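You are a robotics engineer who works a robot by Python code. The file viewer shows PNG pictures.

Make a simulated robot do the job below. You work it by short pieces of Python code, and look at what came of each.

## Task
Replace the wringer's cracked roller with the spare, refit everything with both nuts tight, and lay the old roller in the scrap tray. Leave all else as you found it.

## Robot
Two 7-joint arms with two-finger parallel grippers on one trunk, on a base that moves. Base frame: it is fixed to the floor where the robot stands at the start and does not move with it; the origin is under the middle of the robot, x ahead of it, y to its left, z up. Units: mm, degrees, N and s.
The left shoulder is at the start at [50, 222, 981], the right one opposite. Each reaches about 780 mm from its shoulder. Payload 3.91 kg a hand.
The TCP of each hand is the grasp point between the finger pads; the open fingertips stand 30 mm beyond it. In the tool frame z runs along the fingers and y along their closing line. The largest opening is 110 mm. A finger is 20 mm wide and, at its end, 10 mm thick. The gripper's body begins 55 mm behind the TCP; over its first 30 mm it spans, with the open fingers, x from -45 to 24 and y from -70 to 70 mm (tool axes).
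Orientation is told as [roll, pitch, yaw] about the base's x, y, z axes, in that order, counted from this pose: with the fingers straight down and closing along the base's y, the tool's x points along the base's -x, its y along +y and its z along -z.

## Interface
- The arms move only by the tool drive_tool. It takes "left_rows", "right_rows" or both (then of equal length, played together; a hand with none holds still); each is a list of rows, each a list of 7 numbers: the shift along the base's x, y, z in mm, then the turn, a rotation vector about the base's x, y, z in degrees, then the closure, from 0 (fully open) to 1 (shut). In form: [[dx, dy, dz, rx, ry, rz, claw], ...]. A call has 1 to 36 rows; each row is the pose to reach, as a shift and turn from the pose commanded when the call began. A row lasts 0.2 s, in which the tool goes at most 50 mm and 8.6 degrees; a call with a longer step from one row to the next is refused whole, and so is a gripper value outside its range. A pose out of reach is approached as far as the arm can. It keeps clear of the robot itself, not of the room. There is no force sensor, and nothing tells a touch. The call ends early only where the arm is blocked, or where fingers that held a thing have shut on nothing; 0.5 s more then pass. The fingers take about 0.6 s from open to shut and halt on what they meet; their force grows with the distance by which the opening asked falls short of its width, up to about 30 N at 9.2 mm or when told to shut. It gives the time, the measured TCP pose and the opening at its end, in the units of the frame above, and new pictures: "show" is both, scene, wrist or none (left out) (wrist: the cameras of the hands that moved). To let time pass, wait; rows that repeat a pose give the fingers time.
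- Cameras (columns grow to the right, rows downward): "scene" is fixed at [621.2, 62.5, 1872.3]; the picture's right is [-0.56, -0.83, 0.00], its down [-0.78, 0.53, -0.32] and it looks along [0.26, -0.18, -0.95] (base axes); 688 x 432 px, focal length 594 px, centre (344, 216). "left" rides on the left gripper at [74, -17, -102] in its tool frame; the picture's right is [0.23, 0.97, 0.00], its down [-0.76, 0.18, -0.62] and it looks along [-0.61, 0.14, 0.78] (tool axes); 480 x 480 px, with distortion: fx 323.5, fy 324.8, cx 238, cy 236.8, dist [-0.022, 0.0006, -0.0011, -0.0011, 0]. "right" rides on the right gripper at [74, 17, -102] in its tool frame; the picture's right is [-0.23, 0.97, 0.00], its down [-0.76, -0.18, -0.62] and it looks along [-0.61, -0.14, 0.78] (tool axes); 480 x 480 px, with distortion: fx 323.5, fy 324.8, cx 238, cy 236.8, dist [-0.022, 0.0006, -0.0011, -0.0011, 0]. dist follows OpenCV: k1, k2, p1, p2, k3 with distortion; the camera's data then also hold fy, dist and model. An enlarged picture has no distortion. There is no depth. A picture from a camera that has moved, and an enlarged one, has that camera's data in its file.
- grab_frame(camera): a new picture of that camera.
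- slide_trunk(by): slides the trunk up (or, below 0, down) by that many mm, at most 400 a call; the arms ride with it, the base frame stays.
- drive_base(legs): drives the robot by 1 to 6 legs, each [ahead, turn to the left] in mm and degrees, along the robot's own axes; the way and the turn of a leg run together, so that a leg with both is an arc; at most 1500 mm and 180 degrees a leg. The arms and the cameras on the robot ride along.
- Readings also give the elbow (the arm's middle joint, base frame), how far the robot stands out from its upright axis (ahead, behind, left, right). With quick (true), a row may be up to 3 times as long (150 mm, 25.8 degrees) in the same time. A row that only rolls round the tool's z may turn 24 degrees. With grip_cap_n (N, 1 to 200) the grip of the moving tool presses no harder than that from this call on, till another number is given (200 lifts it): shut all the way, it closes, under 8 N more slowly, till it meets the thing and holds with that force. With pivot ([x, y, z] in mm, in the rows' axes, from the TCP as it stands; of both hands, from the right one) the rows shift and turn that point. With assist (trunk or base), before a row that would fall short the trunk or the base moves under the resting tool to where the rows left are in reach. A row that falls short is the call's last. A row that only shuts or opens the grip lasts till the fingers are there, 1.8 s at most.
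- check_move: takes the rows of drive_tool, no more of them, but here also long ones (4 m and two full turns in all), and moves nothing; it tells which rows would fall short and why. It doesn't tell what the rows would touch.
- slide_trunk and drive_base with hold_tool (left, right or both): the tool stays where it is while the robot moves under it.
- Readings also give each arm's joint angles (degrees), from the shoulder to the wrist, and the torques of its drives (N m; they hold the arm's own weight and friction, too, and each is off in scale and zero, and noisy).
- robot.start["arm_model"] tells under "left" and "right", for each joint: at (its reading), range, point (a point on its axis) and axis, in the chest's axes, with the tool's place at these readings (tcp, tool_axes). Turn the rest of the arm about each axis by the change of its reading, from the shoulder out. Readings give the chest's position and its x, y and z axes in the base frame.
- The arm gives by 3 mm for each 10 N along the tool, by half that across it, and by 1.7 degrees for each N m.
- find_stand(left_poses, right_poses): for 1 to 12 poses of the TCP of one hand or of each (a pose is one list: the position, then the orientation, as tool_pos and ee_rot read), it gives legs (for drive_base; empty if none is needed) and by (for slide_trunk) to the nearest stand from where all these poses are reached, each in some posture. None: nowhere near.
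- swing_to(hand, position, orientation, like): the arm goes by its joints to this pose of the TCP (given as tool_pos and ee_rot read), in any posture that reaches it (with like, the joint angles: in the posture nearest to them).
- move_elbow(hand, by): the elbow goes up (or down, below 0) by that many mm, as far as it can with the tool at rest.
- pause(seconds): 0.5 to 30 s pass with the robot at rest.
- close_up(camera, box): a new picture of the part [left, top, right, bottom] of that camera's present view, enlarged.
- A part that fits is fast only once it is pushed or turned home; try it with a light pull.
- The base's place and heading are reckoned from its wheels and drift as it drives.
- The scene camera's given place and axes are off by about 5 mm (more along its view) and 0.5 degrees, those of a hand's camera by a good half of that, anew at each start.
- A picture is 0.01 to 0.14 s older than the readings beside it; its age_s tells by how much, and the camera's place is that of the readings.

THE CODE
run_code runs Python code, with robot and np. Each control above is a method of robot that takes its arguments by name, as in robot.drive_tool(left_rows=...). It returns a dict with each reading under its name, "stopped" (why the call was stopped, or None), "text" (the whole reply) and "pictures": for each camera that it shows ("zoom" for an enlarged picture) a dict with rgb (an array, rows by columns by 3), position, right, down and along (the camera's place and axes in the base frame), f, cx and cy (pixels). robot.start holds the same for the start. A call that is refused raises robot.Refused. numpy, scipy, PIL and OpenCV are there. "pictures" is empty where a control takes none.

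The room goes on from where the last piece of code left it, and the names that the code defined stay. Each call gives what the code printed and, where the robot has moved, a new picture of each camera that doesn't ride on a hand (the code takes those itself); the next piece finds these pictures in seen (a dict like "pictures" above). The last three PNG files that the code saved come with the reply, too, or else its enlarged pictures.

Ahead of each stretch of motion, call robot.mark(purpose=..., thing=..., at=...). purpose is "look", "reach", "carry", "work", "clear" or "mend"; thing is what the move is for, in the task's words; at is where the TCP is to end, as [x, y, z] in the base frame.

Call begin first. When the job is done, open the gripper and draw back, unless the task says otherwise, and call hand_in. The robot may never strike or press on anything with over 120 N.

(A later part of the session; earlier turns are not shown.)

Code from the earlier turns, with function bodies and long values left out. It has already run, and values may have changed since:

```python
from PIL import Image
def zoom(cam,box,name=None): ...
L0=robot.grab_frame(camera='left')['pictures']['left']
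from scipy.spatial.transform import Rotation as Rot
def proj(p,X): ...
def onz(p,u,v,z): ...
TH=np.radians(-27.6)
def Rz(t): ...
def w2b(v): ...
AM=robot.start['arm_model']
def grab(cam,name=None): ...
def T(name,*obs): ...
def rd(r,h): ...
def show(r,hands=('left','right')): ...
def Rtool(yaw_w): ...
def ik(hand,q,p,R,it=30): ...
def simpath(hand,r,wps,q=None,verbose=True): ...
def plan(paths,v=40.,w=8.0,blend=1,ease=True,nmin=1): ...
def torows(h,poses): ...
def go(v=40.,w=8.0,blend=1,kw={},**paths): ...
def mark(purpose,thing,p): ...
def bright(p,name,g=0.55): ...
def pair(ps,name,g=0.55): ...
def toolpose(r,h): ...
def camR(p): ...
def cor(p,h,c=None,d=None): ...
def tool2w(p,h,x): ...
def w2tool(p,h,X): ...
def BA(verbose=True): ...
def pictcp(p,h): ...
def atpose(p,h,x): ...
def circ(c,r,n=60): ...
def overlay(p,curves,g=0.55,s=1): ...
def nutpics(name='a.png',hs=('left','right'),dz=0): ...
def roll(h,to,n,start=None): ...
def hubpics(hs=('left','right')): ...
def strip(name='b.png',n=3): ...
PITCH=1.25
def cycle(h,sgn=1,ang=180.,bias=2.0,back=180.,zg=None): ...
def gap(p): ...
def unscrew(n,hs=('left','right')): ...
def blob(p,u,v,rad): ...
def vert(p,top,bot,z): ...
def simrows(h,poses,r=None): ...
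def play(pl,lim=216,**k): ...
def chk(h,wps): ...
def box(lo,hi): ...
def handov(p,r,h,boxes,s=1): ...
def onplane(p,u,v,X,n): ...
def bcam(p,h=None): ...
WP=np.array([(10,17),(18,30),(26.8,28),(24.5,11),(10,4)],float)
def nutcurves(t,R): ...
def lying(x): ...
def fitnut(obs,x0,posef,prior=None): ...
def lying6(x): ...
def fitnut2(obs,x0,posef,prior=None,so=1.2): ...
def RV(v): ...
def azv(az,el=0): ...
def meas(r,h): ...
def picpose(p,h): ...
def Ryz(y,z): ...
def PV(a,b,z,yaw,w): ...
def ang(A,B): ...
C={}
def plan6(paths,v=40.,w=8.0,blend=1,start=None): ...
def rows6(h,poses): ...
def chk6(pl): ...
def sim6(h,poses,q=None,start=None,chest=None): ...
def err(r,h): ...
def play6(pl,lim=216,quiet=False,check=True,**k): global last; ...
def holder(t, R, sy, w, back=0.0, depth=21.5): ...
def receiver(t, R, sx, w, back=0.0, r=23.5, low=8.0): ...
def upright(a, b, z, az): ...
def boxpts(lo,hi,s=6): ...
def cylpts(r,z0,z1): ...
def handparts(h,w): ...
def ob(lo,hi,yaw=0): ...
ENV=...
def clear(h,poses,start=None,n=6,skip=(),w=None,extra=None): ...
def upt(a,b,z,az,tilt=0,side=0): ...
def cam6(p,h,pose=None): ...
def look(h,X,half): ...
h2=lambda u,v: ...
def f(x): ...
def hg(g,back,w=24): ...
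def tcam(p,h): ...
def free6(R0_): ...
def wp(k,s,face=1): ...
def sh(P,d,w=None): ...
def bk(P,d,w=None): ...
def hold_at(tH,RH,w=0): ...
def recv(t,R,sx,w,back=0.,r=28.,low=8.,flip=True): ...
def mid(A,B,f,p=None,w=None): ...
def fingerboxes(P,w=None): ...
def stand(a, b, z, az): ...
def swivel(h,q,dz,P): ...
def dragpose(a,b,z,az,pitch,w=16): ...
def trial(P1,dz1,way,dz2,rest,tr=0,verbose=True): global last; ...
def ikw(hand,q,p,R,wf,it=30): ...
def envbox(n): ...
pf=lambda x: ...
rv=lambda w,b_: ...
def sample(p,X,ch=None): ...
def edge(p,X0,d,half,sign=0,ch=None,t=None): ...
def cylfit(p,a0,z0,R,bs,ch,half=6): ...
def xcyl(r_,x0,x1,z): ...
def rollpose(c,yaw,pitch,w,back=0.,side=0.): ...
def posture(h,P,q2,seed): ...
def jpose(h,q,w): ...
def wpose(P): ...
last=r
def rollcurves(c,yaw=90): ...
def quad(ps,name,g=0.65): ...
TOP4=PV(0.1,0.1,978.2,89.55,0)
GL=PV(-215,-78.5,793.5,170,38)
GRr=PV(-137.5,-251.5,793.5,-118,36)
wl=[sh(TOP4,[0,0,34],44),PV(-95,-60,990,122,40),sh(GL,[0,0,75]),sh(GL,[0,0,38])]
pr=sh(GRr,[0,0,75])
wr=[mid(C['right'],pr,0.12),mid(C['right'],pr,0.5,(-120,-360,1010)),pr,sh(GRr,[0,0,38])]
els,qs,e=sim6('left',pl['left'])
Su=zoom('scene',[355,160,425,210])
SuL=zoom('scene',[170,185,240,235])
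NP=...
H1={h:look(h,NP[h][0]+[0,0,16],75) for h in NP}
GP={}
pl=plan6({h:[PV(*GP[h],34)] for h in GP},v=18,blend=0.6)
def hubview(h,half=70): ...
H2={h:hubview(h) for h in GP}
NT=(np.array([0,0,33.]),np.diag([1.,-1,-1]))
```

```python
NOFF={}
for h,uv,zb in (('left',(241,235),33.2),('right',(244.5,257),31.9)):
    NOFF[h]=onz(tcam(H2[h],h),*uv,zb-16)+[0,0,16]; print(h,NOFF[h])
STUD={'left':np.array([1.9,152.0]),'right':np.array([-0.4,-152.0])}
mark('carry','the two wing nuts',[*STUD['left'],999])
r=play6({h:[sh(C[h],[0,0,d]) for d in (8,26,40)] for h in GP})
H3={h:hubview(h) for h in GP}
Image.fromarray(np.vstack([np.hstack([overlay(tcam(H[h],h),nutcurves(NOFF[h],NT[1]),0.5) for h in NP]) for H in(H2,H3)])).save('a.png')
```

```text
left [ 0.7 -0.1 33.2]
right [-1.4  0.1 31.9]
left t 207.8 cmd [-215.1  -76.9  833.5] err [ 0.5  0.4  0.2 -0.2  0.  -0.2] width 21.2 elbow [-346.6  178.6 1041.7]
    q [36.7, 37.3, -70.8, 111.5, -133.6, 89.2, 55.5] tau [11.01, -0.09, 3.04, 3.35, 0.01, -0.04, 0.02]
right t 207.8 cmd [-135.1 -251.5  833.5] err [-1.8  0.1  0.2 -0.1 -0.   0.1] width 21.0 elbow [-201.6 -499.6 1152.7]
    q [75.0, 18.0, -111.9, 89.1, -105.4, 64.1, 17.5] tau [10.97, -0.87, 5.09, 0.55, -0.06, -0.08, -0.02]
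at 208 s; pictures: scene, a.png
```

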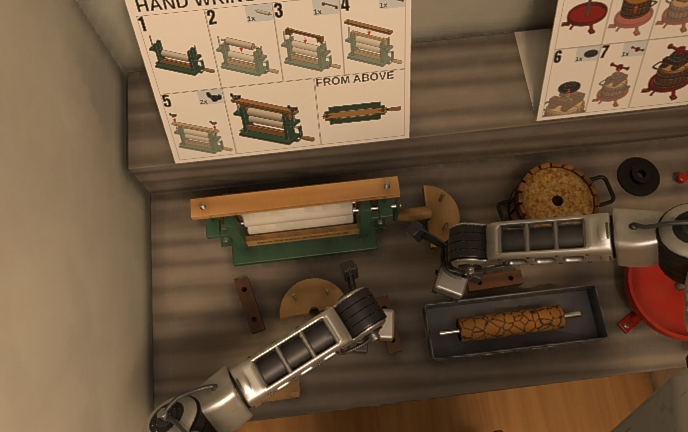

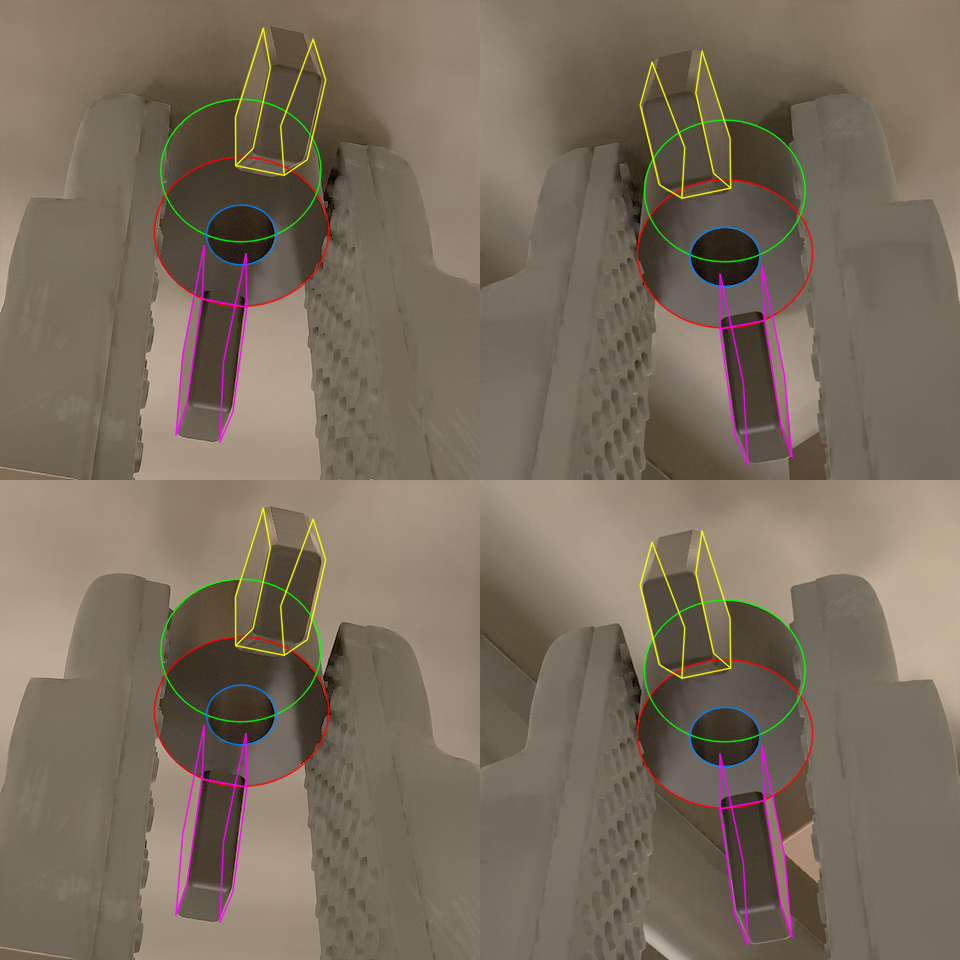

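```python
def nutpose(h,zb,yaw,w=0.,off=None,xy=None):
    R=Rtool(yaw); off=NOFF[h] if off is None else off; xy=STUD[h] if xy is None else xy
    return (np.r_[xy,zb]-R@off,R,float(w))
YAW={'left':280.,'right':-8.}
wl=[PV(-140,-75,960,205,0),PV(-40,-10,1040,235,0),nutpose('left',1010,YAW['left']-4),nutpose('left',1005,YAW['left'])]
wr=[PV(-125,-260,950,-83,0),PV(-70,-240,1035,-53,0),nutpose('right',1010,YAW['right']-4),nutpose('right',1005,YAW['right'])]
pl=plan6({'left':wl,'right':wr},v=[35,35,35,15],blend=0.8); print(len(pl['left']))
for h in pl: clear(h,pl[h],w=21,extra=np.vstack(nutcurves(NOFF[h],NT[1])))
for l6 in (115,101,92):
    AM['left']['range'][5][1]=l6; els,qs,e=sim6('left',pl['left']); print(l6,els[:,1].max().round(),qs[-1])
AM['left']['range'][5][1]=115.
assert els[:,1].max()<222
r=play6(pl)
H4={h:look(h,np.r_[STUD[h],985],85) for h in GP}
barc=lambda h:np.array([(s*16,b,960.6) for s,b in ((1,-20),(1,20),(-1,20),(-1,-20))])*[1,1 if h=='left' else -1,1]+np.r_[STUD[h],0]
def studov(h,q,s=2): return overlay(q,[circ(np.r_[STUD[h],973.9],3),circ(np.r_[STUD[h],960.6],5.2),barc(h)],0.6,s)
Image.fromarray(studov('left',H4['left'])).save('a.png'); Image.fromarray(studov('right',H4['right'])).save('b.png')
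for h in H4: print(picpose(H4[h]['raw'],h)[0]-C[h][0])
```

```text
16
left clearances [(30.2, 'load', 'studL'), (37.5, 'finger+1', 'blockK'), (39.4, 'finger+1', 'topbar'), (42.6, 'load', 'discM'), (45.3, 'load', 'bench'), (48.3, 'camera', 'wall')]
right clearances [(20.5, 'finger-1', 'tray'), (30.1, 'load', 'studR'), (40.0, 'finger+1', 'blockM'), (43.6, 'camera', 'topbar'), (46.2, 'load', 'bench'), (47.7, 'finger-1', 'old')]
115 182.0 [  64.4   36.2  -38.8   63.6 -125.9  109.4  109.8]
101 207.0 [  76.1   43.3  -65.3   63.6 -105.9   98.7  115.1]
92 213.0 [ 86.   45.2 -84.4  63.6 -93.8  91.3 116.4]
left t 211.6 cmd [   2.1  151.4 1038.2] err [-0.2  1.3  1.7  0.4  0.1  0. ] width 21.2 elbow [-277.1  203.7 1183.8]
    q [74.1, 42.6, -60.9, 64.1, -109.0, 100.9, 114.7] tau [17.37, 1.19, 3.59, 1.62, 0.06, -0.01, -0.02]
right t 211.6 cmd [  -1.8 -151.9 1036.9] err [-1.5  1.8 -2.5 -0.1  0.   0. ] width 21.0 elbow [-191.8 -369.4 1243.3]
    q [92.0, -7.0, -97.6, 44.8, -83.1, 86.0, -118.7] tau [14.77, 0.81, 4.4, -0.93, -0.07, -0.12, -0.02]
[-1.  -1.3  1.2]
[-0.2 -0.7 -0.3]
at 212 s; pictures: scene, a.png, b.png
```

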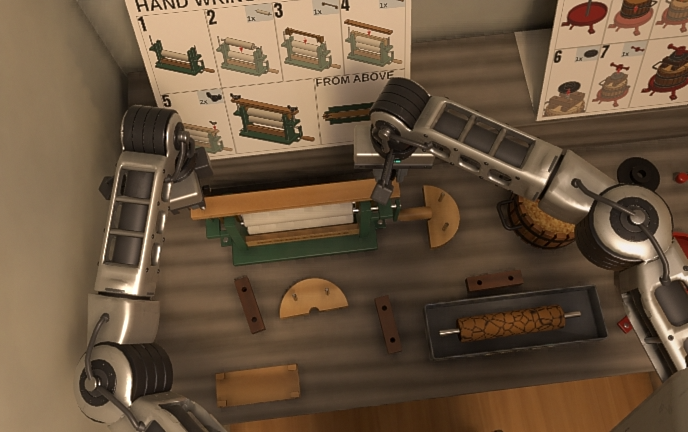

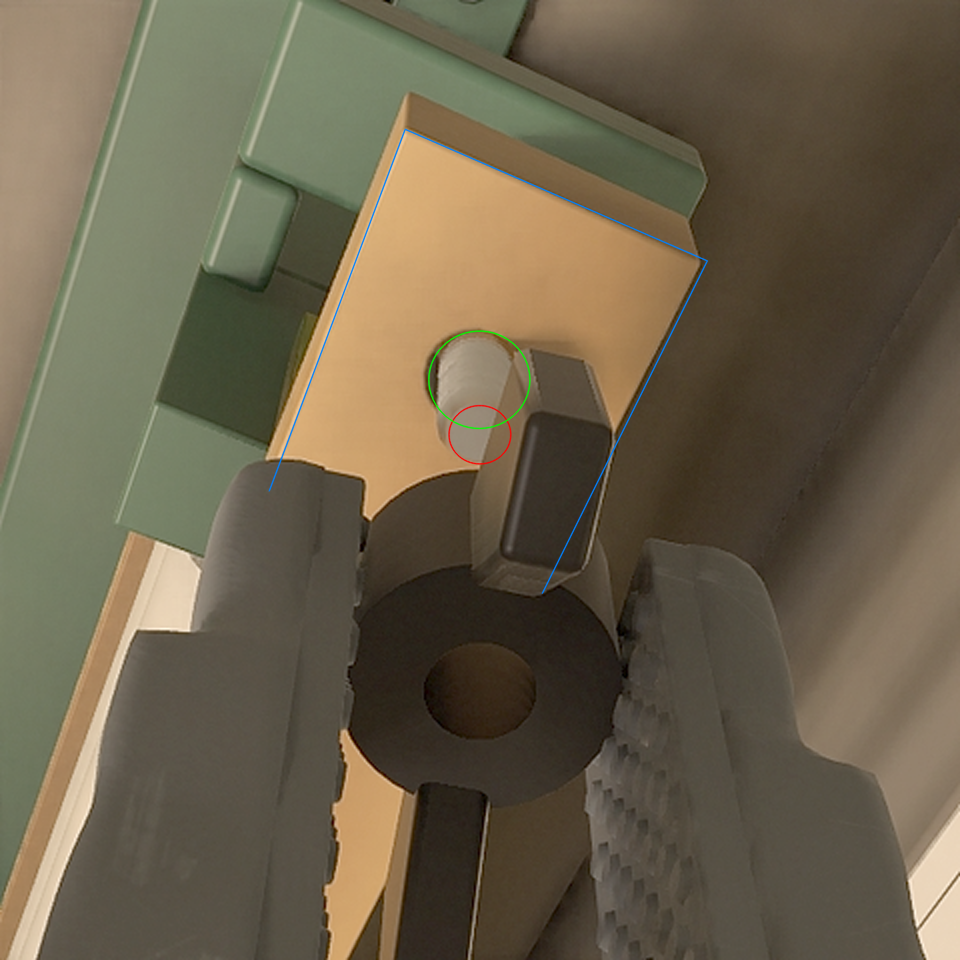

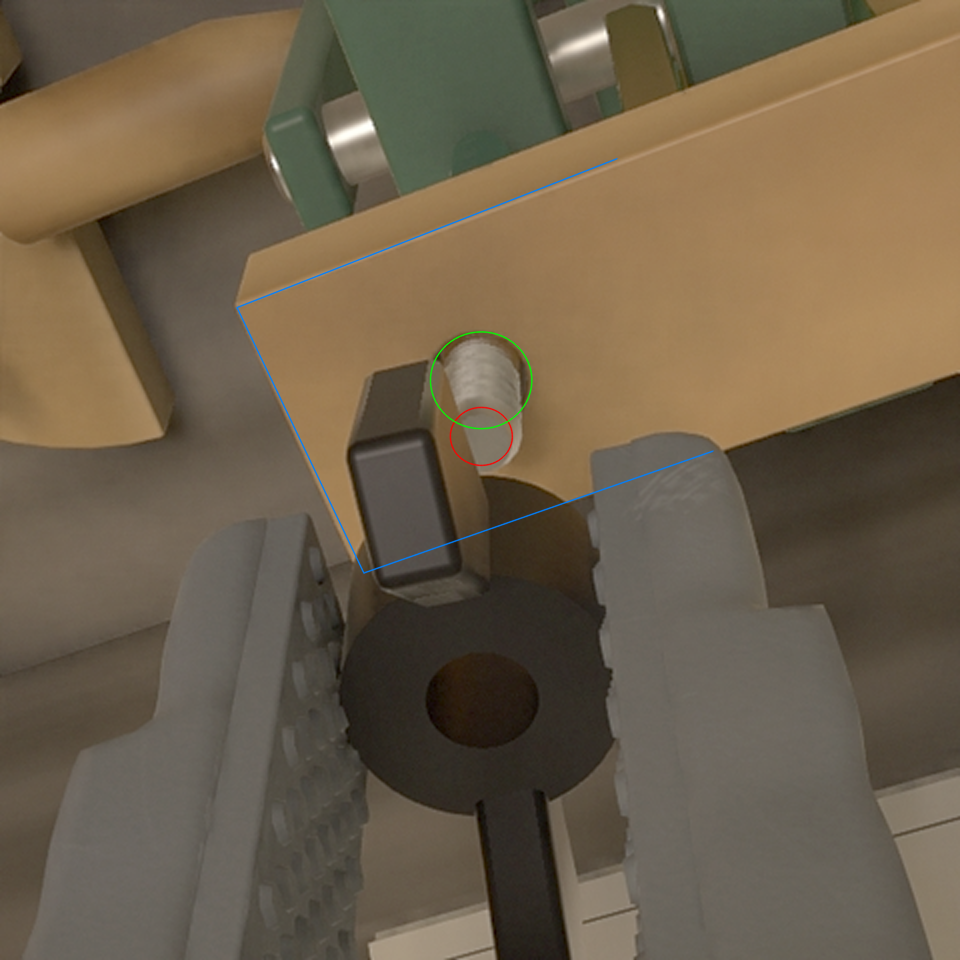

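```python
DZ={'left':-0.6,'right':1.2}
STUD={'left':onz(H4['left'],*h2(477,436),973.9+DZ['left'])[:2],'right':onz(H4['right'],*h2(484,439),973.9+DZ['right'])[:2]}; print(STUD)
r=play6({h:[nutpose(h,z+DZ[h],YAW[h]) for z in (996,984,977,973,969,965.5,963.6)] for h in GP})
HB2={'left':[198,148,278,228],'right':[198,158,278,238]}
HQ={h:[] for h in GP}; TURN2={h:0. for h in GP}
def hubq(hs=('left','right')):
    for h in hs: HQ[h].append(zoom(h,HB2[h]))
def strip2(name='b.png',n=4):
    rows=[np.hstack([(255*(p['rgb'][90:390,90:390]/255.)**0.45).astype(np.uint8) for p in HQ[h][-n:]]) for h in HQ]
    w=max(r.shape[1] for r in rows); Image.fromarray(np.vstack([np.pad(r,((0,0),(0,w-r.shape[1]),(0,0))) for r in rows])).save(name)
def nutview(name='a.png'):
    H={h:hubview(h) for h in GP}
    Image.fromarray(np.hstack([overlay(tcam(H[h],h),nutcurves(NOFF[h],NT[1]),0.5) for h in NP])).save(name); return H
hubq(); strip2(); H5=nutview()
for h in H5: print(picpose(H5[h]['raw'],h)[0]-C[h][0])
```

```text
{'left': array([  1.8, 151.5]), 'right': array([  -0.5, -151.6])}
left t 213.5 cmd [  2.1 150.9 996.2] err [-0.6  1.4  2.1  0.1 -0.3  0. ] width 21.2 elbow [-280.3  203.6 1165.1]
    q [69.9, 42.4, -61.6, 63.2, -109.9, 95.7, 114.2] tau [14.43, 0.52, 2.76, 1.55, 0.45, 0.01, 0.03]
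right t 213.5 cmd [  -1.9 -151.5  996.7] err [-0.6 -0.2  1.5  0.1 -0.2 -0.1] width 21.1 elbow [-190.9 -367.4 1223.4]
    q [88.2, -7.5, -99.2, 43.7, -84.9, 82.3, -119.0] tau [12.29, -0.11, 3.25, -0.52, -0.06, -0.17, -0.04]
[-0.7  0.   1.7]
[-1.7 -0.7  1.4]
at 214 s; pictures: scene, b.png, a.png
```

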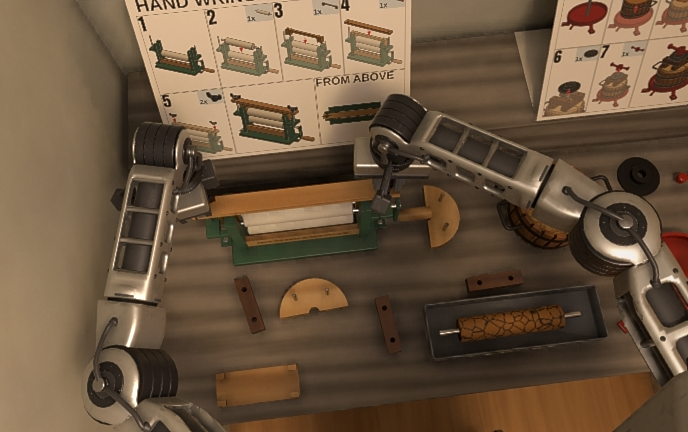

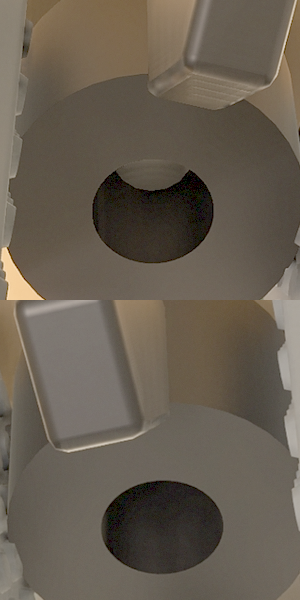

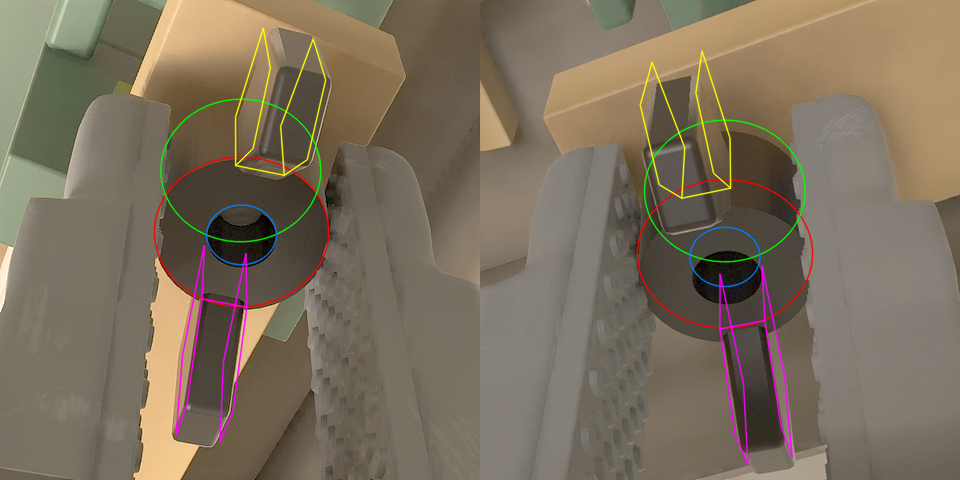

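```python
def fithub(q,uvs,x0):
    ms=[(0,0,16),(26.3,0,26.3),(18.4,0,28.8),(-18.4,0,28.8),(-26.6,0,26.3),(25,0,10.3)]
    obs=[(q,m,uv,0.1 if i==0 else .25) for i,(m,uv) in enumerate(zip(ms,uvs))]
    return fitnut(obs,np.r_[x0,0,0,0],free6(NT[1]),lambda x:[x[3]/0.5])
q=tcam(H3['right'],'right'); x,e=fithub(q,[(244.5,257),(188,96),(211,184),(277,428),(287,461),(192,52)],NOFF['right']); print('before',x,e)
q=tcam(H5['right'],'right'); x,e=fithub(q,[(247,277),(190,146),(213,226),(287,446),(293,470),(192,78)],NOFF['right']); print('now',x,e)
t,R=free6(NT[1])(x)
H6=look('right',np.r_[STUD['right'],975],95)
tw,Rw=C['right'][1]@t+C['right'][0],C['right'][1]@R; print('nut bottom (cmd frame)',tw,Rw[:,2].round(3).tolist())
Image.fromarray(overlay(H6,nutcurves(tw,Rw)+[barc('right')],0.5,2)).save('a.png')
pair([zoom('scene',[365,160,420,200])],'b.png',0.55)
print(proj(cam6(L0,'left'),np.r_[STUD['right'],975]))
```

```text
before [-1.3 -0.1 32.1  0.4  0.3  0.3] [-0.7 -1.2  0.5  2.7 -1.7 -1.9 -0.   1.2  1.   0.8  1.9  0.1  0.8]
now [-1.  -0.  29.5  0.4  6.5 -0.6] [-0.  -1.2  0.3  1.4 -1.  -0.7 -1.5  0.6  1.4  1.   0.8  0.6  0.8]
nut bottom (cmd frame) [  -1.  -151.7  967.2] [0.113, -0.008, 0.994]
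[117.2 437.3]
at 214 s; pictures: a.png, b.png
```

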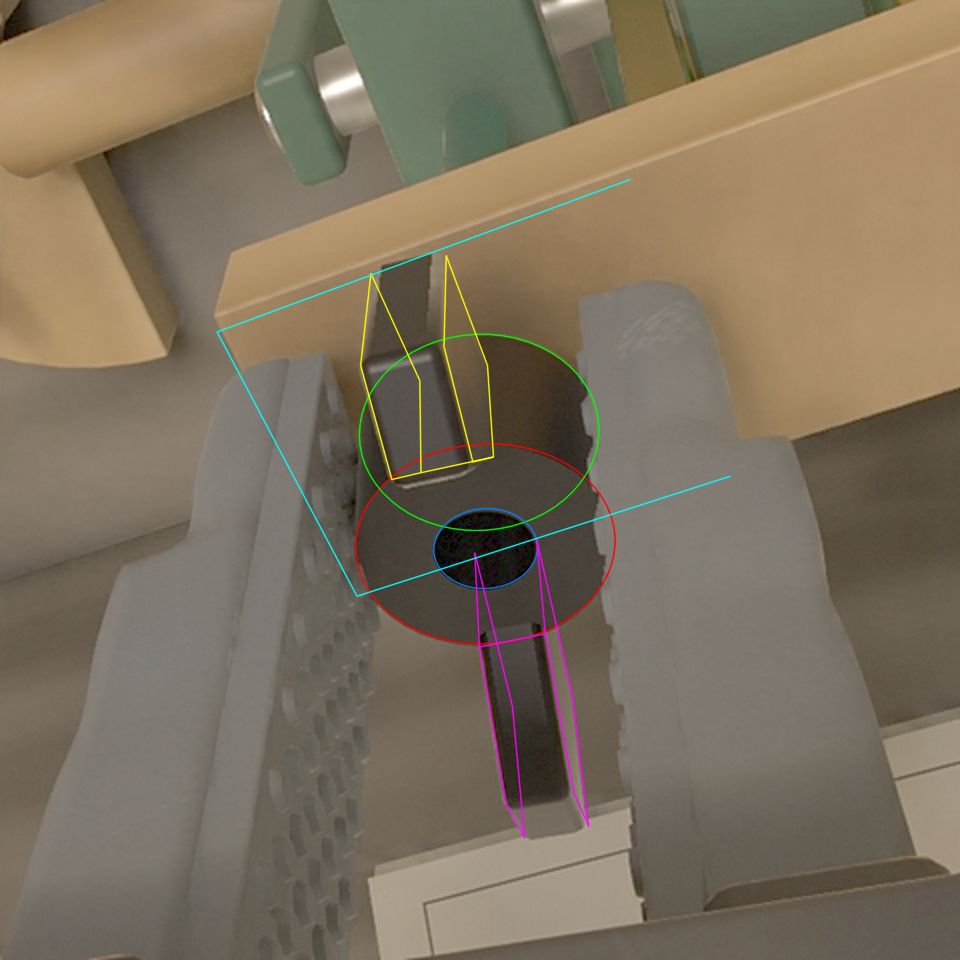

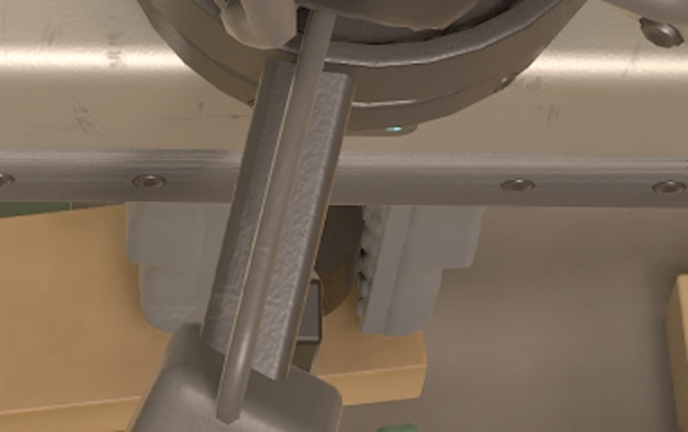

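```python
mark('mend','the right wing nut',C['right'][0])
NOFF['right']=np.array([0,0,33.])
c=nutpose('right',965.6+DZ['right'],YAW['right'],27)
r=play6({'right':[sh(C['right'],[0,0,2.5],0),sh(C['right'],[0,0,2.5],27),c]})
hubq(('right',)); strip2(); H5=nutview()
```

```text
right t 214.7 cmd [  -0.5 -151.6  999.8] err [-2.7  0.5  0.2  0.1 -0.2 -0.1] width 27.0 elbow [-191.2 -367.7 1224.7]
    q [88.4, -7.3, -99.2, 44.0, -84.8, 82.4, -118.9] tau [14.33, 0.43, 4.18, -0.75, 0.05, -0.01, -0.05]
at 215 s; pictures: scene, b.png, a.png
```

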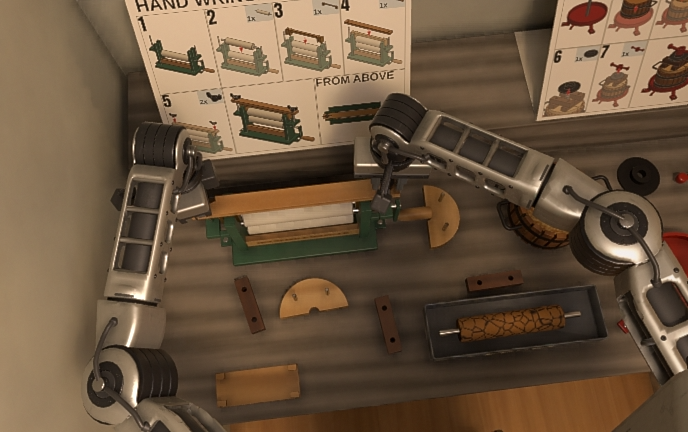

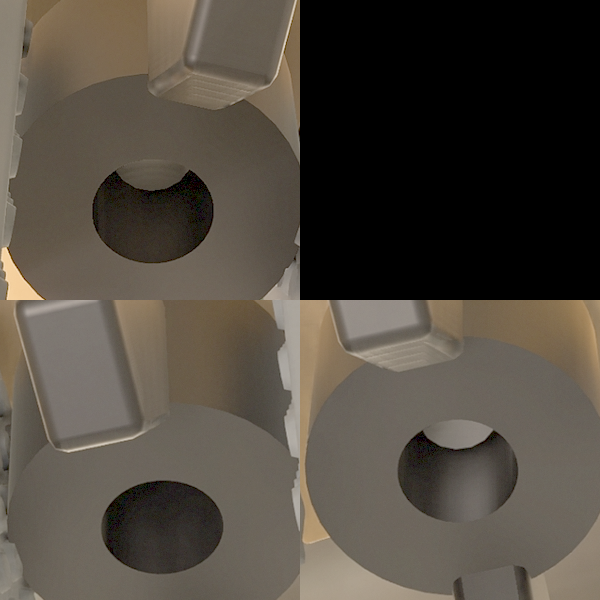

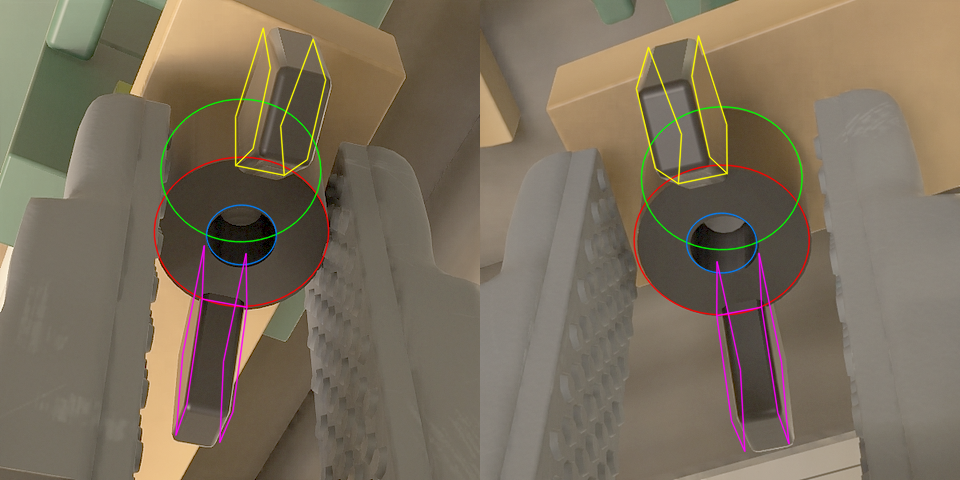

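```python
mark('work','the two wing nuts',[*STUD['left'],994])
Z0={'left':998.3,'right':999.8}   # TCP height with the nut at the thread start
def PZ(h,dz_,yaw,w): return PV(*STUD[h],Z0[h]+dz_,yaw,w)
pl={}
for h in GP:
    y=YAW[h]; o=[sh(C[h],[0,0,0],0)]
    for i,d in enumerate((4,8,8)):
        y-=d; p=PZ(h,-1.6,y,0); o.append((C[h][0]+(p[0]-C[h][0])*(i+1)/3,p[1],0.))
    for d in (14,20,22,22,22,22,22,22,22,20,12): y-=d; o.append(PZ(h,-1.6,y,0))
    pl[h]=o; TURN2[h]+=YAW[h]-y; YAW[h]=y
r=play6(pl); print(YAW,TURN2)
hubq(); strip2(); H5=nutview()
for h in HQ: print(h,[gap(p) for p in HQ[h][-2:]])
```

```text
Traceback (most recent call last):
  File "code116", line 12, in <module>
    r=play6(pl); print(YAW,TURN2)
  File "code44", line 54, in play6
    if 'every row' not in t: raise RuntimeError(t)
                             ^^^^^^^^^^^^^^^^^^^^^
RuntimeError: left hand would fall short: row 12, 13, 14, 15 (row 12: joint 5, 6, 7 at its end (1 is at the shoulder); short by 3.0 mm and 93.0 degrees; another posture of the arm reaches the last pose; with assist the robot looks for a place from which the rows are in reach)
right hand would fall short: row 12, 13, 14, 15 (row 12: joint 7 at its end (1 is at the shoulder); short by 2.0 mm and 121.0 degrees; another posture of the arm reaches the last pose; with assist the robot looks for a place from which the rows are in reach)
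at 215 s; pictures: scene
```

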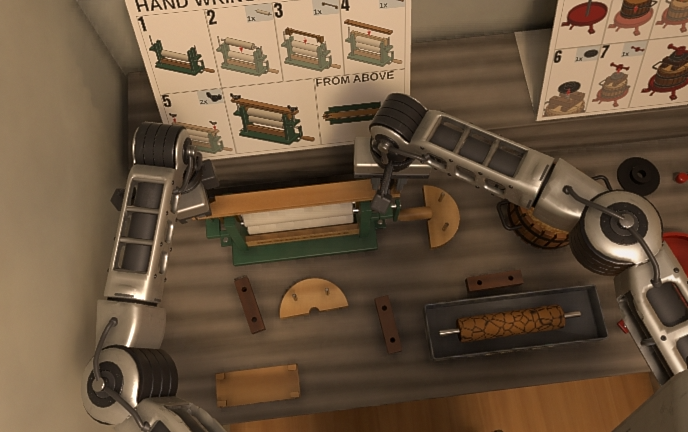

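```python
def rows6(h,poses):
    out=[]; pv=np.zeros(3)
    for p,R,w in poses:
        v=Rz(TH)@np.degrees(Rot.from_matrix(R@C[h][1].T).as_rotvec()); n=np.linalg.norm(v)
        if n>1e-6:
            v2=v*(n-360)/n
            if np.linalg.norm(v2-pv)<np.linalg.norm(v-pv): v=v2
        pv=v; out.append([*map(float,Rz(TH)@(p-C[h][0])),*map(float,v),float(np.clip(1-w/110.,0,1))])
    return out
r=play6(pl); print(YAW,TURN2)
hubq(); strip2(); H5=nutview()
for h in HQ: print(h,[gap(p) for p in HQ[h][-2:]])
```

```text
left t 218.4 cmd [  1.8 151.5 996.7] err [-0.3  2.4  0.2  0.2 -0.2  0.1] width 21.2 elbow [-283.4  208.8 1187.2]
    q [76.8, 44.4, -75.3, 63.1, -101.0, 90.3, -124.3] tau [15.81, -0.28, 3.13, 0.99, 0.41, 0.17, -0.05]
right t 218.4 cmd [  -0.5 -151.6  998.2] err [-0.9 -0.3  1.3 -0.1 -0.2  0.2] width 21.1 elbow [-192.8 -361.  1232.5]
    q [91.0, -8.4, -105.9, 42.8, -77.7, 80.0, 119.6] tau [11.86, -0.2, 3.07, -1.03, 0.1, -0.03, -0.02]
{'left': 40.0, 'right': -248.0} {'left': 240.0, 'right': 240.0}
left [(41.1, 293.7, 243), (38.8, 292.8, 242)]
right [(73.7, 312.0, 247), (67.2, 299.9, 242)]
at 218 s; pictures: scene, b.png, a.png
```

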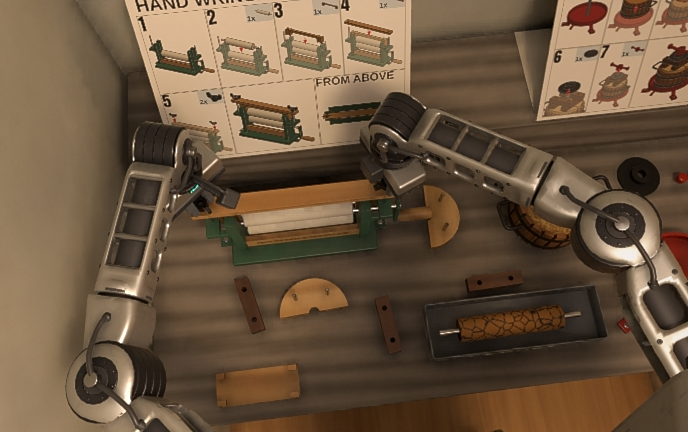

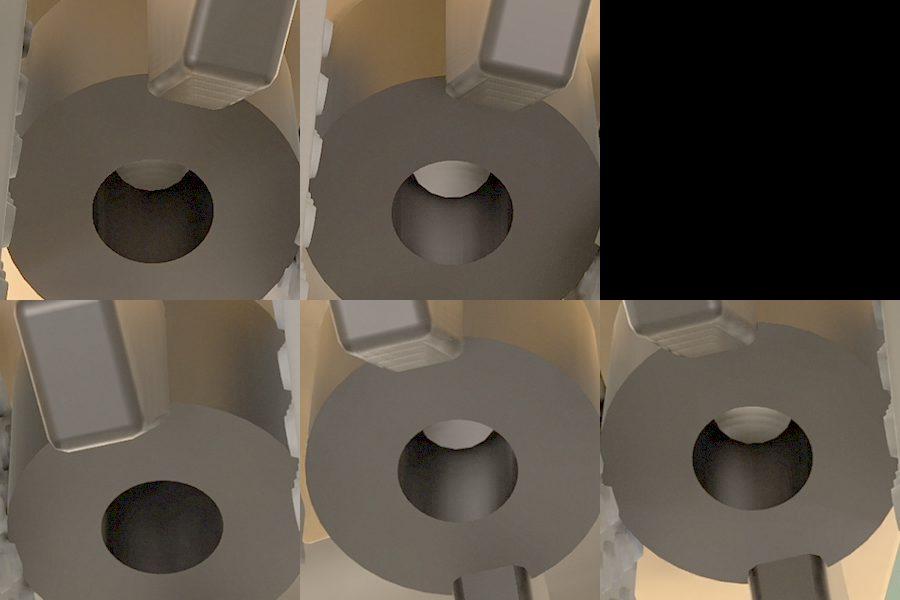

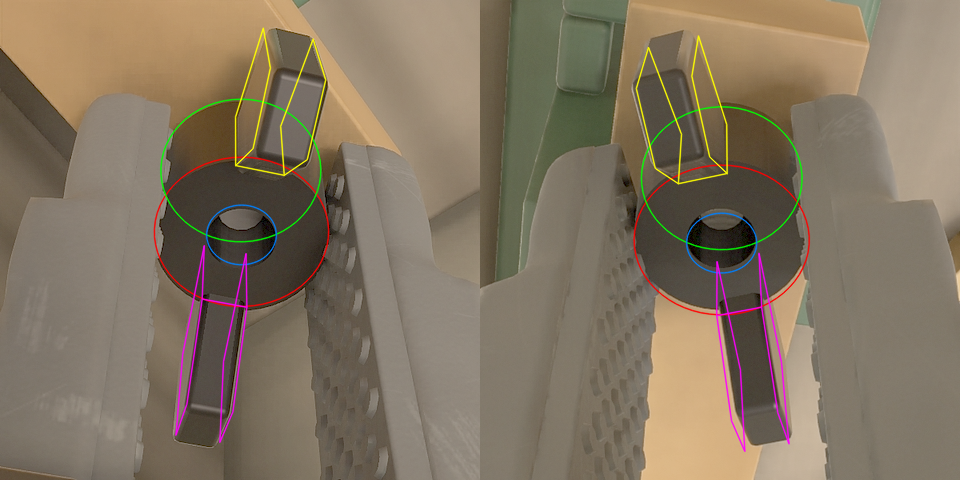

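```python
HB2={'left':[198,155,278,235],'right':[198,157,278,237]}
def cyc(h,angle=180,w=66):
    y=YAW[h]; dz_=-TURN2[h]/360*PITCH; o=[sh(C[h],[0,0,0],w)]
    y+=8; o.append(PZ(h,dz_,y,w))
    for d in (23,23,23,23,23,23,22,12): y+=d; o.append(PZ(h,dz_,y,w))
    o.append(PZ(h,dz_,y,0))
    dz_-=angle/360*PITCH; y-=8; o.append(PZ(h,dz_,y,0))
    n=int(np.ceil((angle-8-12)/23.)); 
    for d in [(angle-8-12)/n]*n+[12]: y-=d; o.append(PZ(h,dz_,y,0))
    return o,y
def rundown(n,angle=180):
    for i in range(n):
        c={h:cyc(h,angle) for h in GP}
        r=play6({h:c[h][0] for h in GP},quiet=True,grip_cap_n=200)
        hubq(); stop=False
        for h in GP:
            YAW[h]=c[h][1]; TURN2[h]+=angle; t7=r[h+'_joint torques'][6]
            print(h,TURN2[h],gap(HQ[h][-1]),err(r,h),r[h+'_width'],'tau7',t7,w2b(r[h+'_elbow']))
            if abs(t7-(0.01 if h=='left' else -0.07))>0.17: stop=True
        if stop: break
    strip2(); return nutview()
H5=rundown(5)
```

```text
left 420.0 (46.8, 297.3, 241) [-0.5  2.2 -0.1  0.1 -0.2  0. ] 21.0 tau7 -0.01 [-283.4  208.8 1187.2]
right 420.0 (63.5, 310.9, 241) [-0.8  0.1  0.4 -0.1 -0.3  0.2] 20.6 tau7 -0.02 [-191.2 -362.2 1235.4]
left 600.0 (45.8, 293.8, 245) [ 1.1  2.1 -0.   0.3 -0.2  0.1] 21.0 tau7 -0.05 [-283.4  208.8 1187.2]
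right 600.0 (59.6, 315.2, 242) [-1.9  0.3 -2.1  0.1  0.1  0. ] 20.6 tau7 -0.03 [-192.6 -363.9 1234.4]
left 780.0 (27.0, 291.5, 242) [-0.3  0.9 -0.7  0.2 -0.1  0. ] 21.0 tau7 0.0 [-283.4  208.8 1187.2]
right 780.0 (54.6, 322.3, 243) [-0.9 -0.6 -1.5 -0.2 -0.1 -0.1] 20.6 tau7 -0.04 [-189.9 -365.  1231.6]
left 960.0 (37.5, 301.3, 242) [-0.1  1.  -0.2  0.2 -0.2  0.2] 21.0 tau7 0.0 [-278.9  208.6 1190.1]
right 960.0 (50.0, 311.8, 244) [-1.1 -0.1 -1.2  0.2 -0.   0.2] 20.6 tau7 0.0 [-192.2 -361.  1231.3]
left 1140.0 (33.2, 301.3, 241) [-0.3  0.9  0.2  0.2 -0.1  0.1] 21.0 tau7 -0.04 [-281.2  213.6 1188.7]
right 1140.0 (45.0, 307.9, 243) [-0.5 -0.9 -0.7  0.2 -0.1  0.1] 20.6 tau7 -0.01 [-193.  -364.  1234.7]
at 247 s; pictures: scene, b.png, a.png
```

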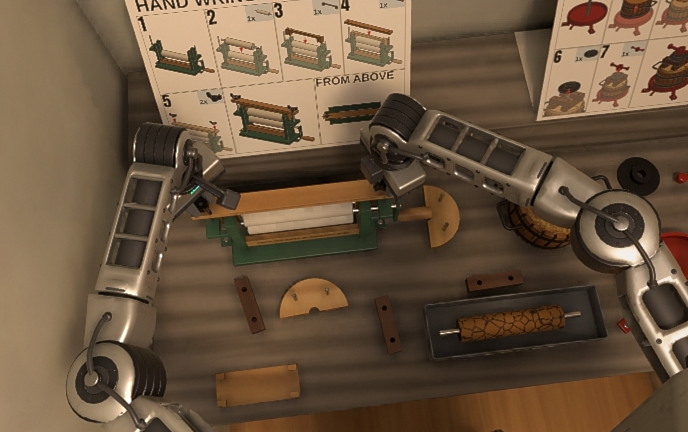

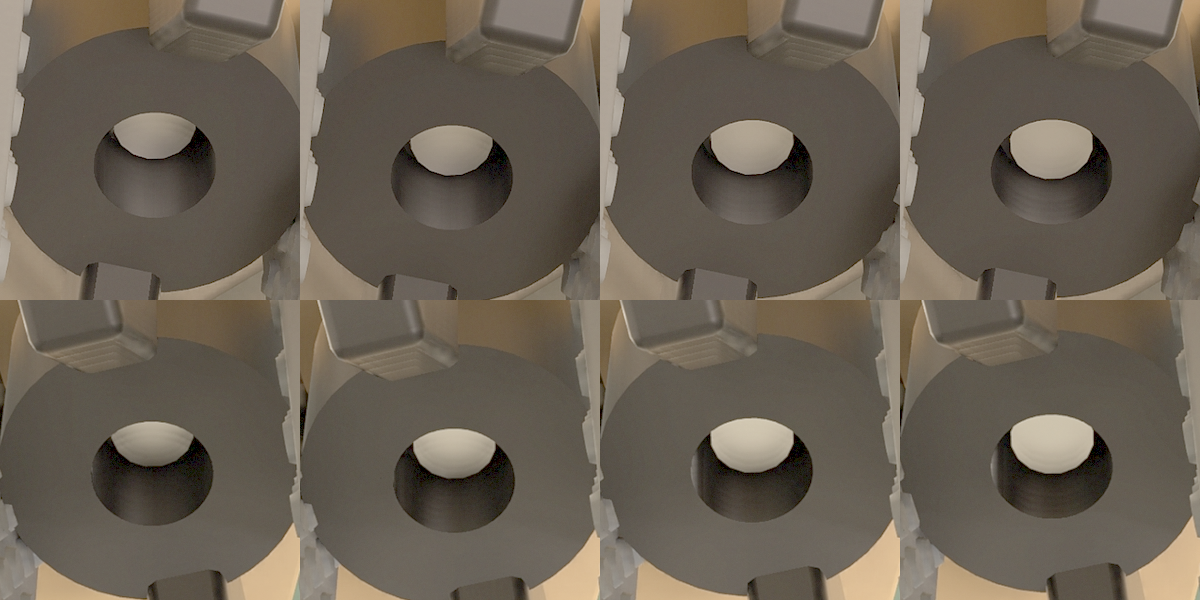

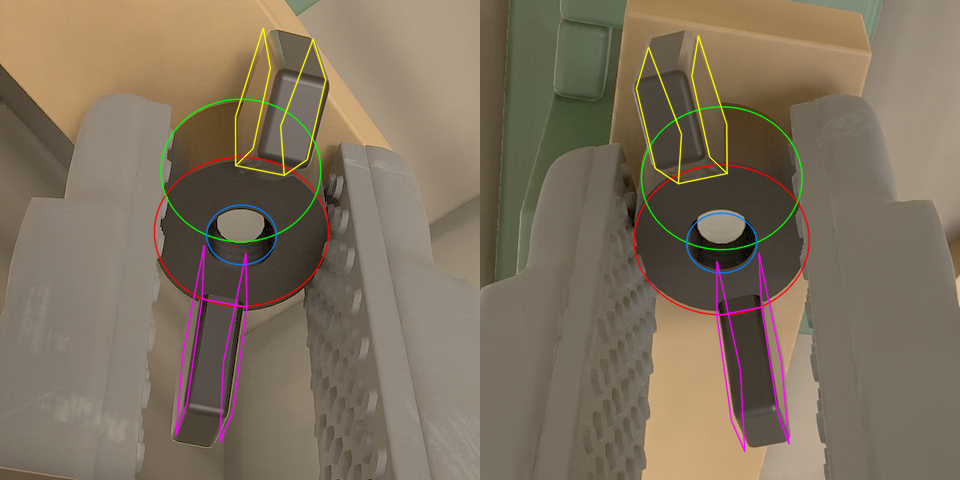

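```python
H5=rundown(1)
if all(abs(last[h+'_joint torques'][6]-(0.01 if h=='left' else -0.07))<0.17 for h in GP):
    H5=rundown(1,100)
```

```text
left 1320.0 (35.7, 310.4, 241) [-0.2  0.7  0.4  0.1 -0.2 -0.3] 21.0 tau7 -0.03 [-282.   212.8 1191.9]
right 1320.0 (40.4, 312.2, 244) [-0.6  0.6 -0.4 -0.1  0.1 -0.1] 20.6 tau7 0.0 [-192.4 -363.6 1232.2]
left 1420.0 (38.1, 316.8, 241) [-0.1  0.6  0.4  0.1  0.2  0.2] 21.0 tau7 -0.1 [-281.7  210.  1183.5]
right 1420.0 (38.2, 315.7, 247) [ 0.1 -0.1 -0.1 -0.1 -0.2  0.5] 20.6 tau7 0.07 [-193.5 -362.2 1225.9]
at 258 s; pictures: scene, b.png, a.png
```

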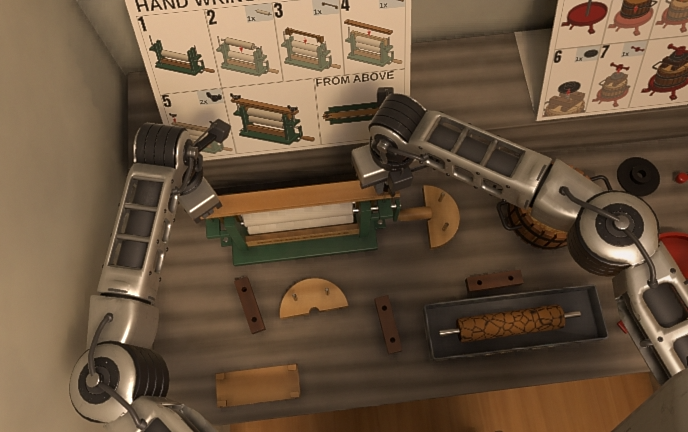

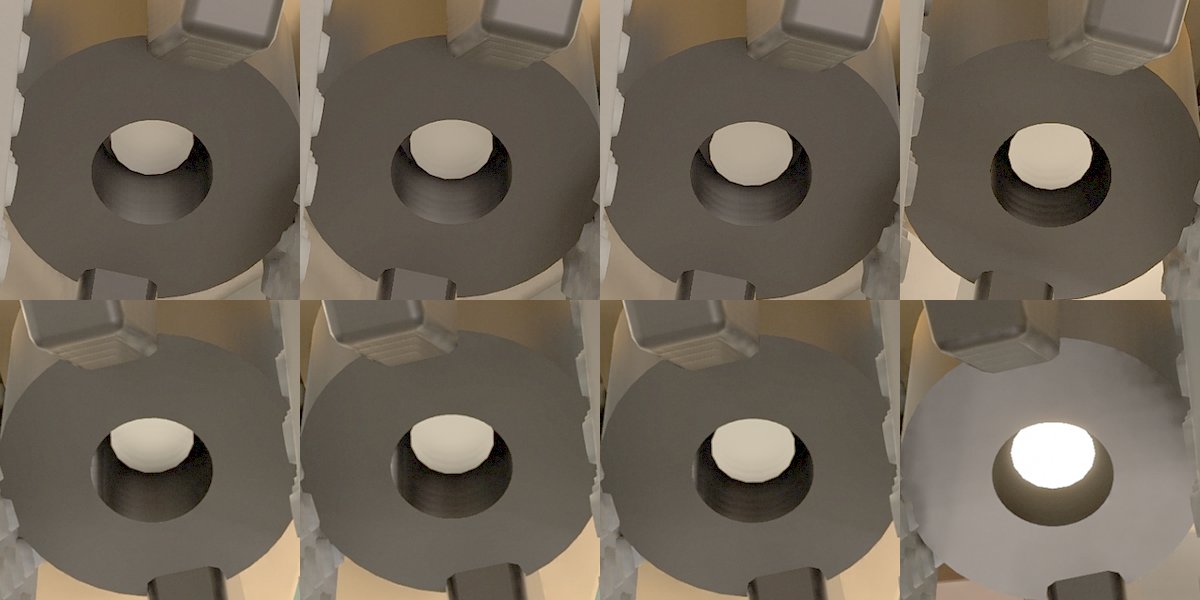

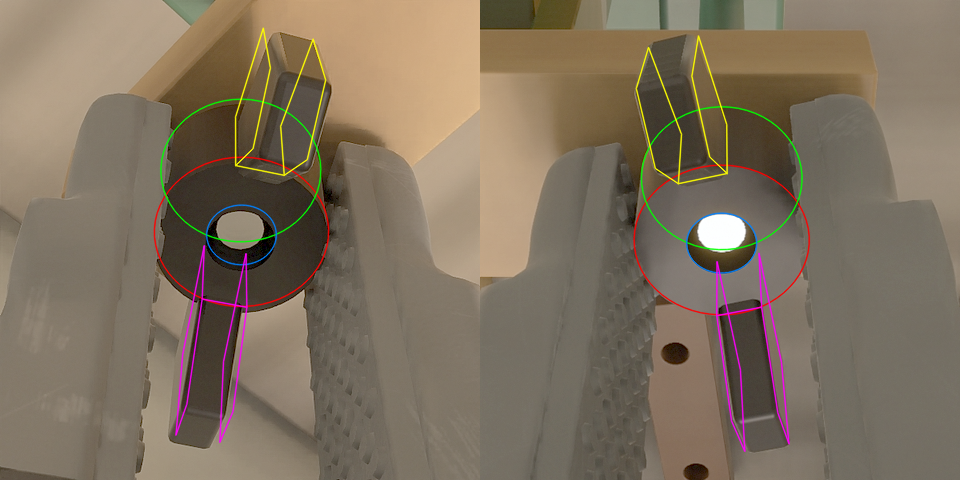

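```python
print(YAW,TURN2,STUD,Z0)
print({h:(np.round(w2b(C[h][0]),1) if False else np.round(C[h][0],1),C[h][2]) for h in C})
print(last['text'] if isinstance(last,dict) else last)
```

```text
{'left': 119.99999999999983, 'right': -168.00000000000017} {'left': 1420.0, 'right': 1420.0} {'left': array([  1.8, 151.5]), 'right': array([  -0.5, -151.6])} {'left': 998.3, 'right': 999.8}
{'left': (array([  1.8, 151.5, 993.4]), 0.0), 'right': (array([  -0.5, -151.6,  994.9]), 0.0)}
t: 257.5
left_tool_pos: [1019.3, 70.4, 993.8]
left_ee_rot: [0.1, -0.2, 92.6]
left_width: 21.0
left_joint angles: [74.9, 43.9, -72.6, 62.8, -102.9, 91.0, -44.5]
left_joint torques: [17.42, -0.14, 3.45, 1.62, 0.57, -0.05, -0.1]
left_elbow: [794.9, 253.0, 1183.5]
right_tool_pos: [876.6, -197.9, 994.8]
right_ee_rot: [0.1, 0.2, 164.9]
right_width: 20.6
right_joint angles: [88.3, -8.1, -101.3, 42.4, -82.9, 81.3, 39.6]
right_joint torques: [14.7, -0.59, 4.02, -1.01, 0.12, -0.29, 0.07]
right_elbow: [608.0, -294.9, 1225.9]
left joints allow a turn about the tool's z of: [120.0, -220.0]
right joints allow a turn about the tool's z of: [130.0, -210.0]
trunk travel left (down, up): [-478.0, 5.0]
robot x, y, heading: [368.6, -2.8, -25.9]
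stands out: [641.0, 293.0, 481.0, 293.0]
chest position: [370.8, -4.4, 1237.4]
chest axes: [[0.9008, -0.4343, -0.0001], [0.4343, 0.9008, -0.0002], [0.0001, 0.0001, 1.0]]
at 258 s; pictures: none, as the robot has not moved
```

```python
def tighten(d,hands=('left','right'),dz=-5.05):
    n=int(np.ceil(d/8.0))
    pl={h:[PZ(h,dz,YAW[h]-d*(i+1)/n,0) for i in range(n)] for h in hands}
    r=play6(pl,quiet=True)
    for h in hands:
        YAW[h]-=d; TURN2[h]+=d
    for h in GP:
        print(h,'turn',TURN2[h],'yaw',round(YAW[h],1),'rot',r[h+'_ee_rot'],'err',err(r,h),'w',r[h+'_width'],'tau',r[h+'_joint torques'])
    return r
r=tighten(16)
hubq(); print({h:gap(HQ[h][-1]) for h in GP}); _=nutview()
```

```text
left turn 1436.0 yaw 104.0 rot [0.0, -0.1, 76.2] err [ 1.2  0.2  0.1  0.1  0.  -0.2] w 20.8 tau [17.78, 0.52, 3.35, 0.16, -0.02, -0.1, -0.04]
right turn 1436.0 yaw -184.0 rot [-0.1, 0.2, 148.3] err [-0.6 -0.6 -1.5  0.1 -0.2 -0.1] w 20.8 tau [13.66, 0.17, 3.55, -1.45, -0.06, 0.42, 0.0]
{'left': (38.2, 330.3, 236), 'right': (37.8, 309.3, 237)}
at 258 s; pictures: scene, a.png
```

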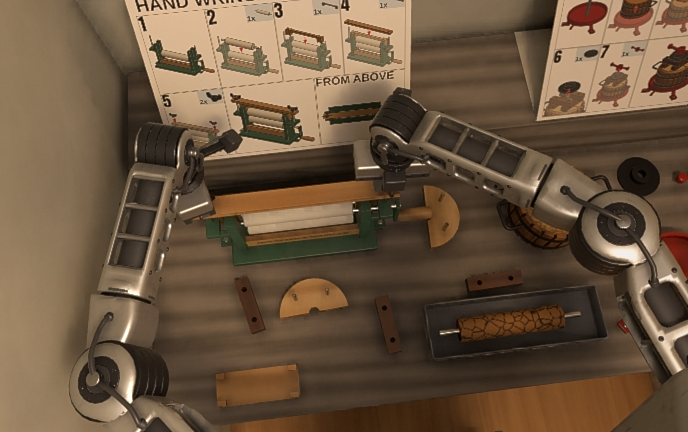

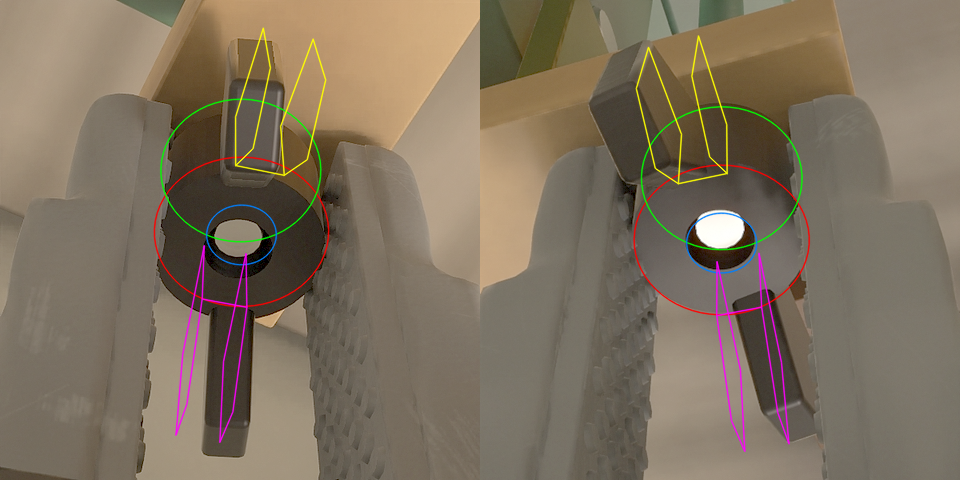

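```python
from scipy.spatial.transform import Rotation as Rot
def nutview2(lag,name='a.png'):
    H={h:hubview(h) for h in GP}
    Image.fromarray(np.hstack([overlay(tcam(H[h],h),nutcurves(NOFF[h],NT[1]@Rot.from_euler('z',lag[h],degrees=True).as_matrix()),0.5) for h in NP])).save(name); return H
H=nutview2({'left':15,'right':15})
print(WP)
```

```text
[[10.  17. ]
 [18.4 28.5]
 [26.5 25.7]
 [24.7 10.5]
 [10.   4. ]]
at 258 s; pictures: a.png
```

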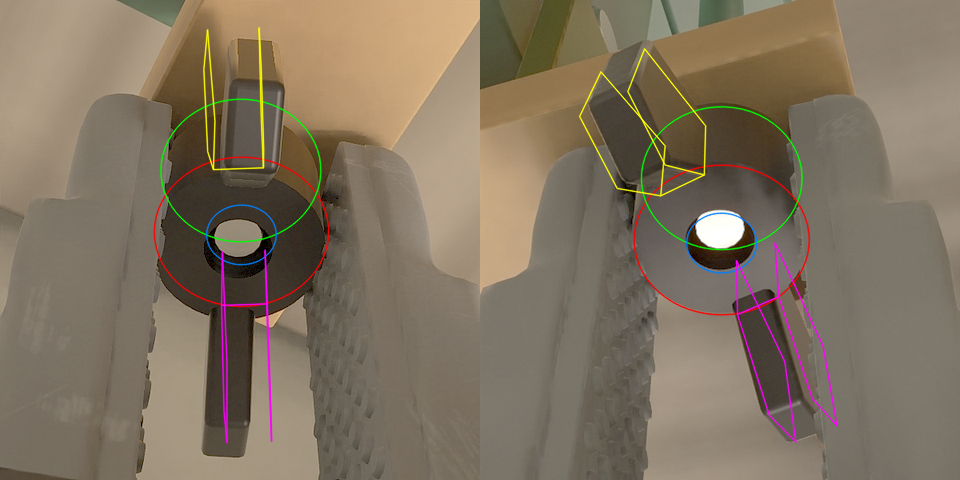

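```python
r=tighten(24)
hubq(); print({h:gap(HQ[h][-1]) for h in GP}); H=nutview2({'left':30,'right':33})
```

```text
left turn 1460.0 yaw 80.0 rot [0.0, 0.0, 52.7] err [-1.1  0.2  0.1  0.   0.   0.3] w 19.6 tau [18.09, -0.07, 3.47, 1.68, 0.35, -0.09, -0.22]
right turn 1460.0 yaw -208.0 rot [-0.2, 0.1, 124.9] err [-0.8 -0.3 -1.5  0.1 -0.2  0.5] w 19.4 tau [14.61, 0.26, 3.58, -2.12, -0.24, -0.19, 0.24]
{'left': (37.6, 319.7, 241), 'right': (37.6, 304.9, 247)}
at 259 s; pictures: scene, a.png
```

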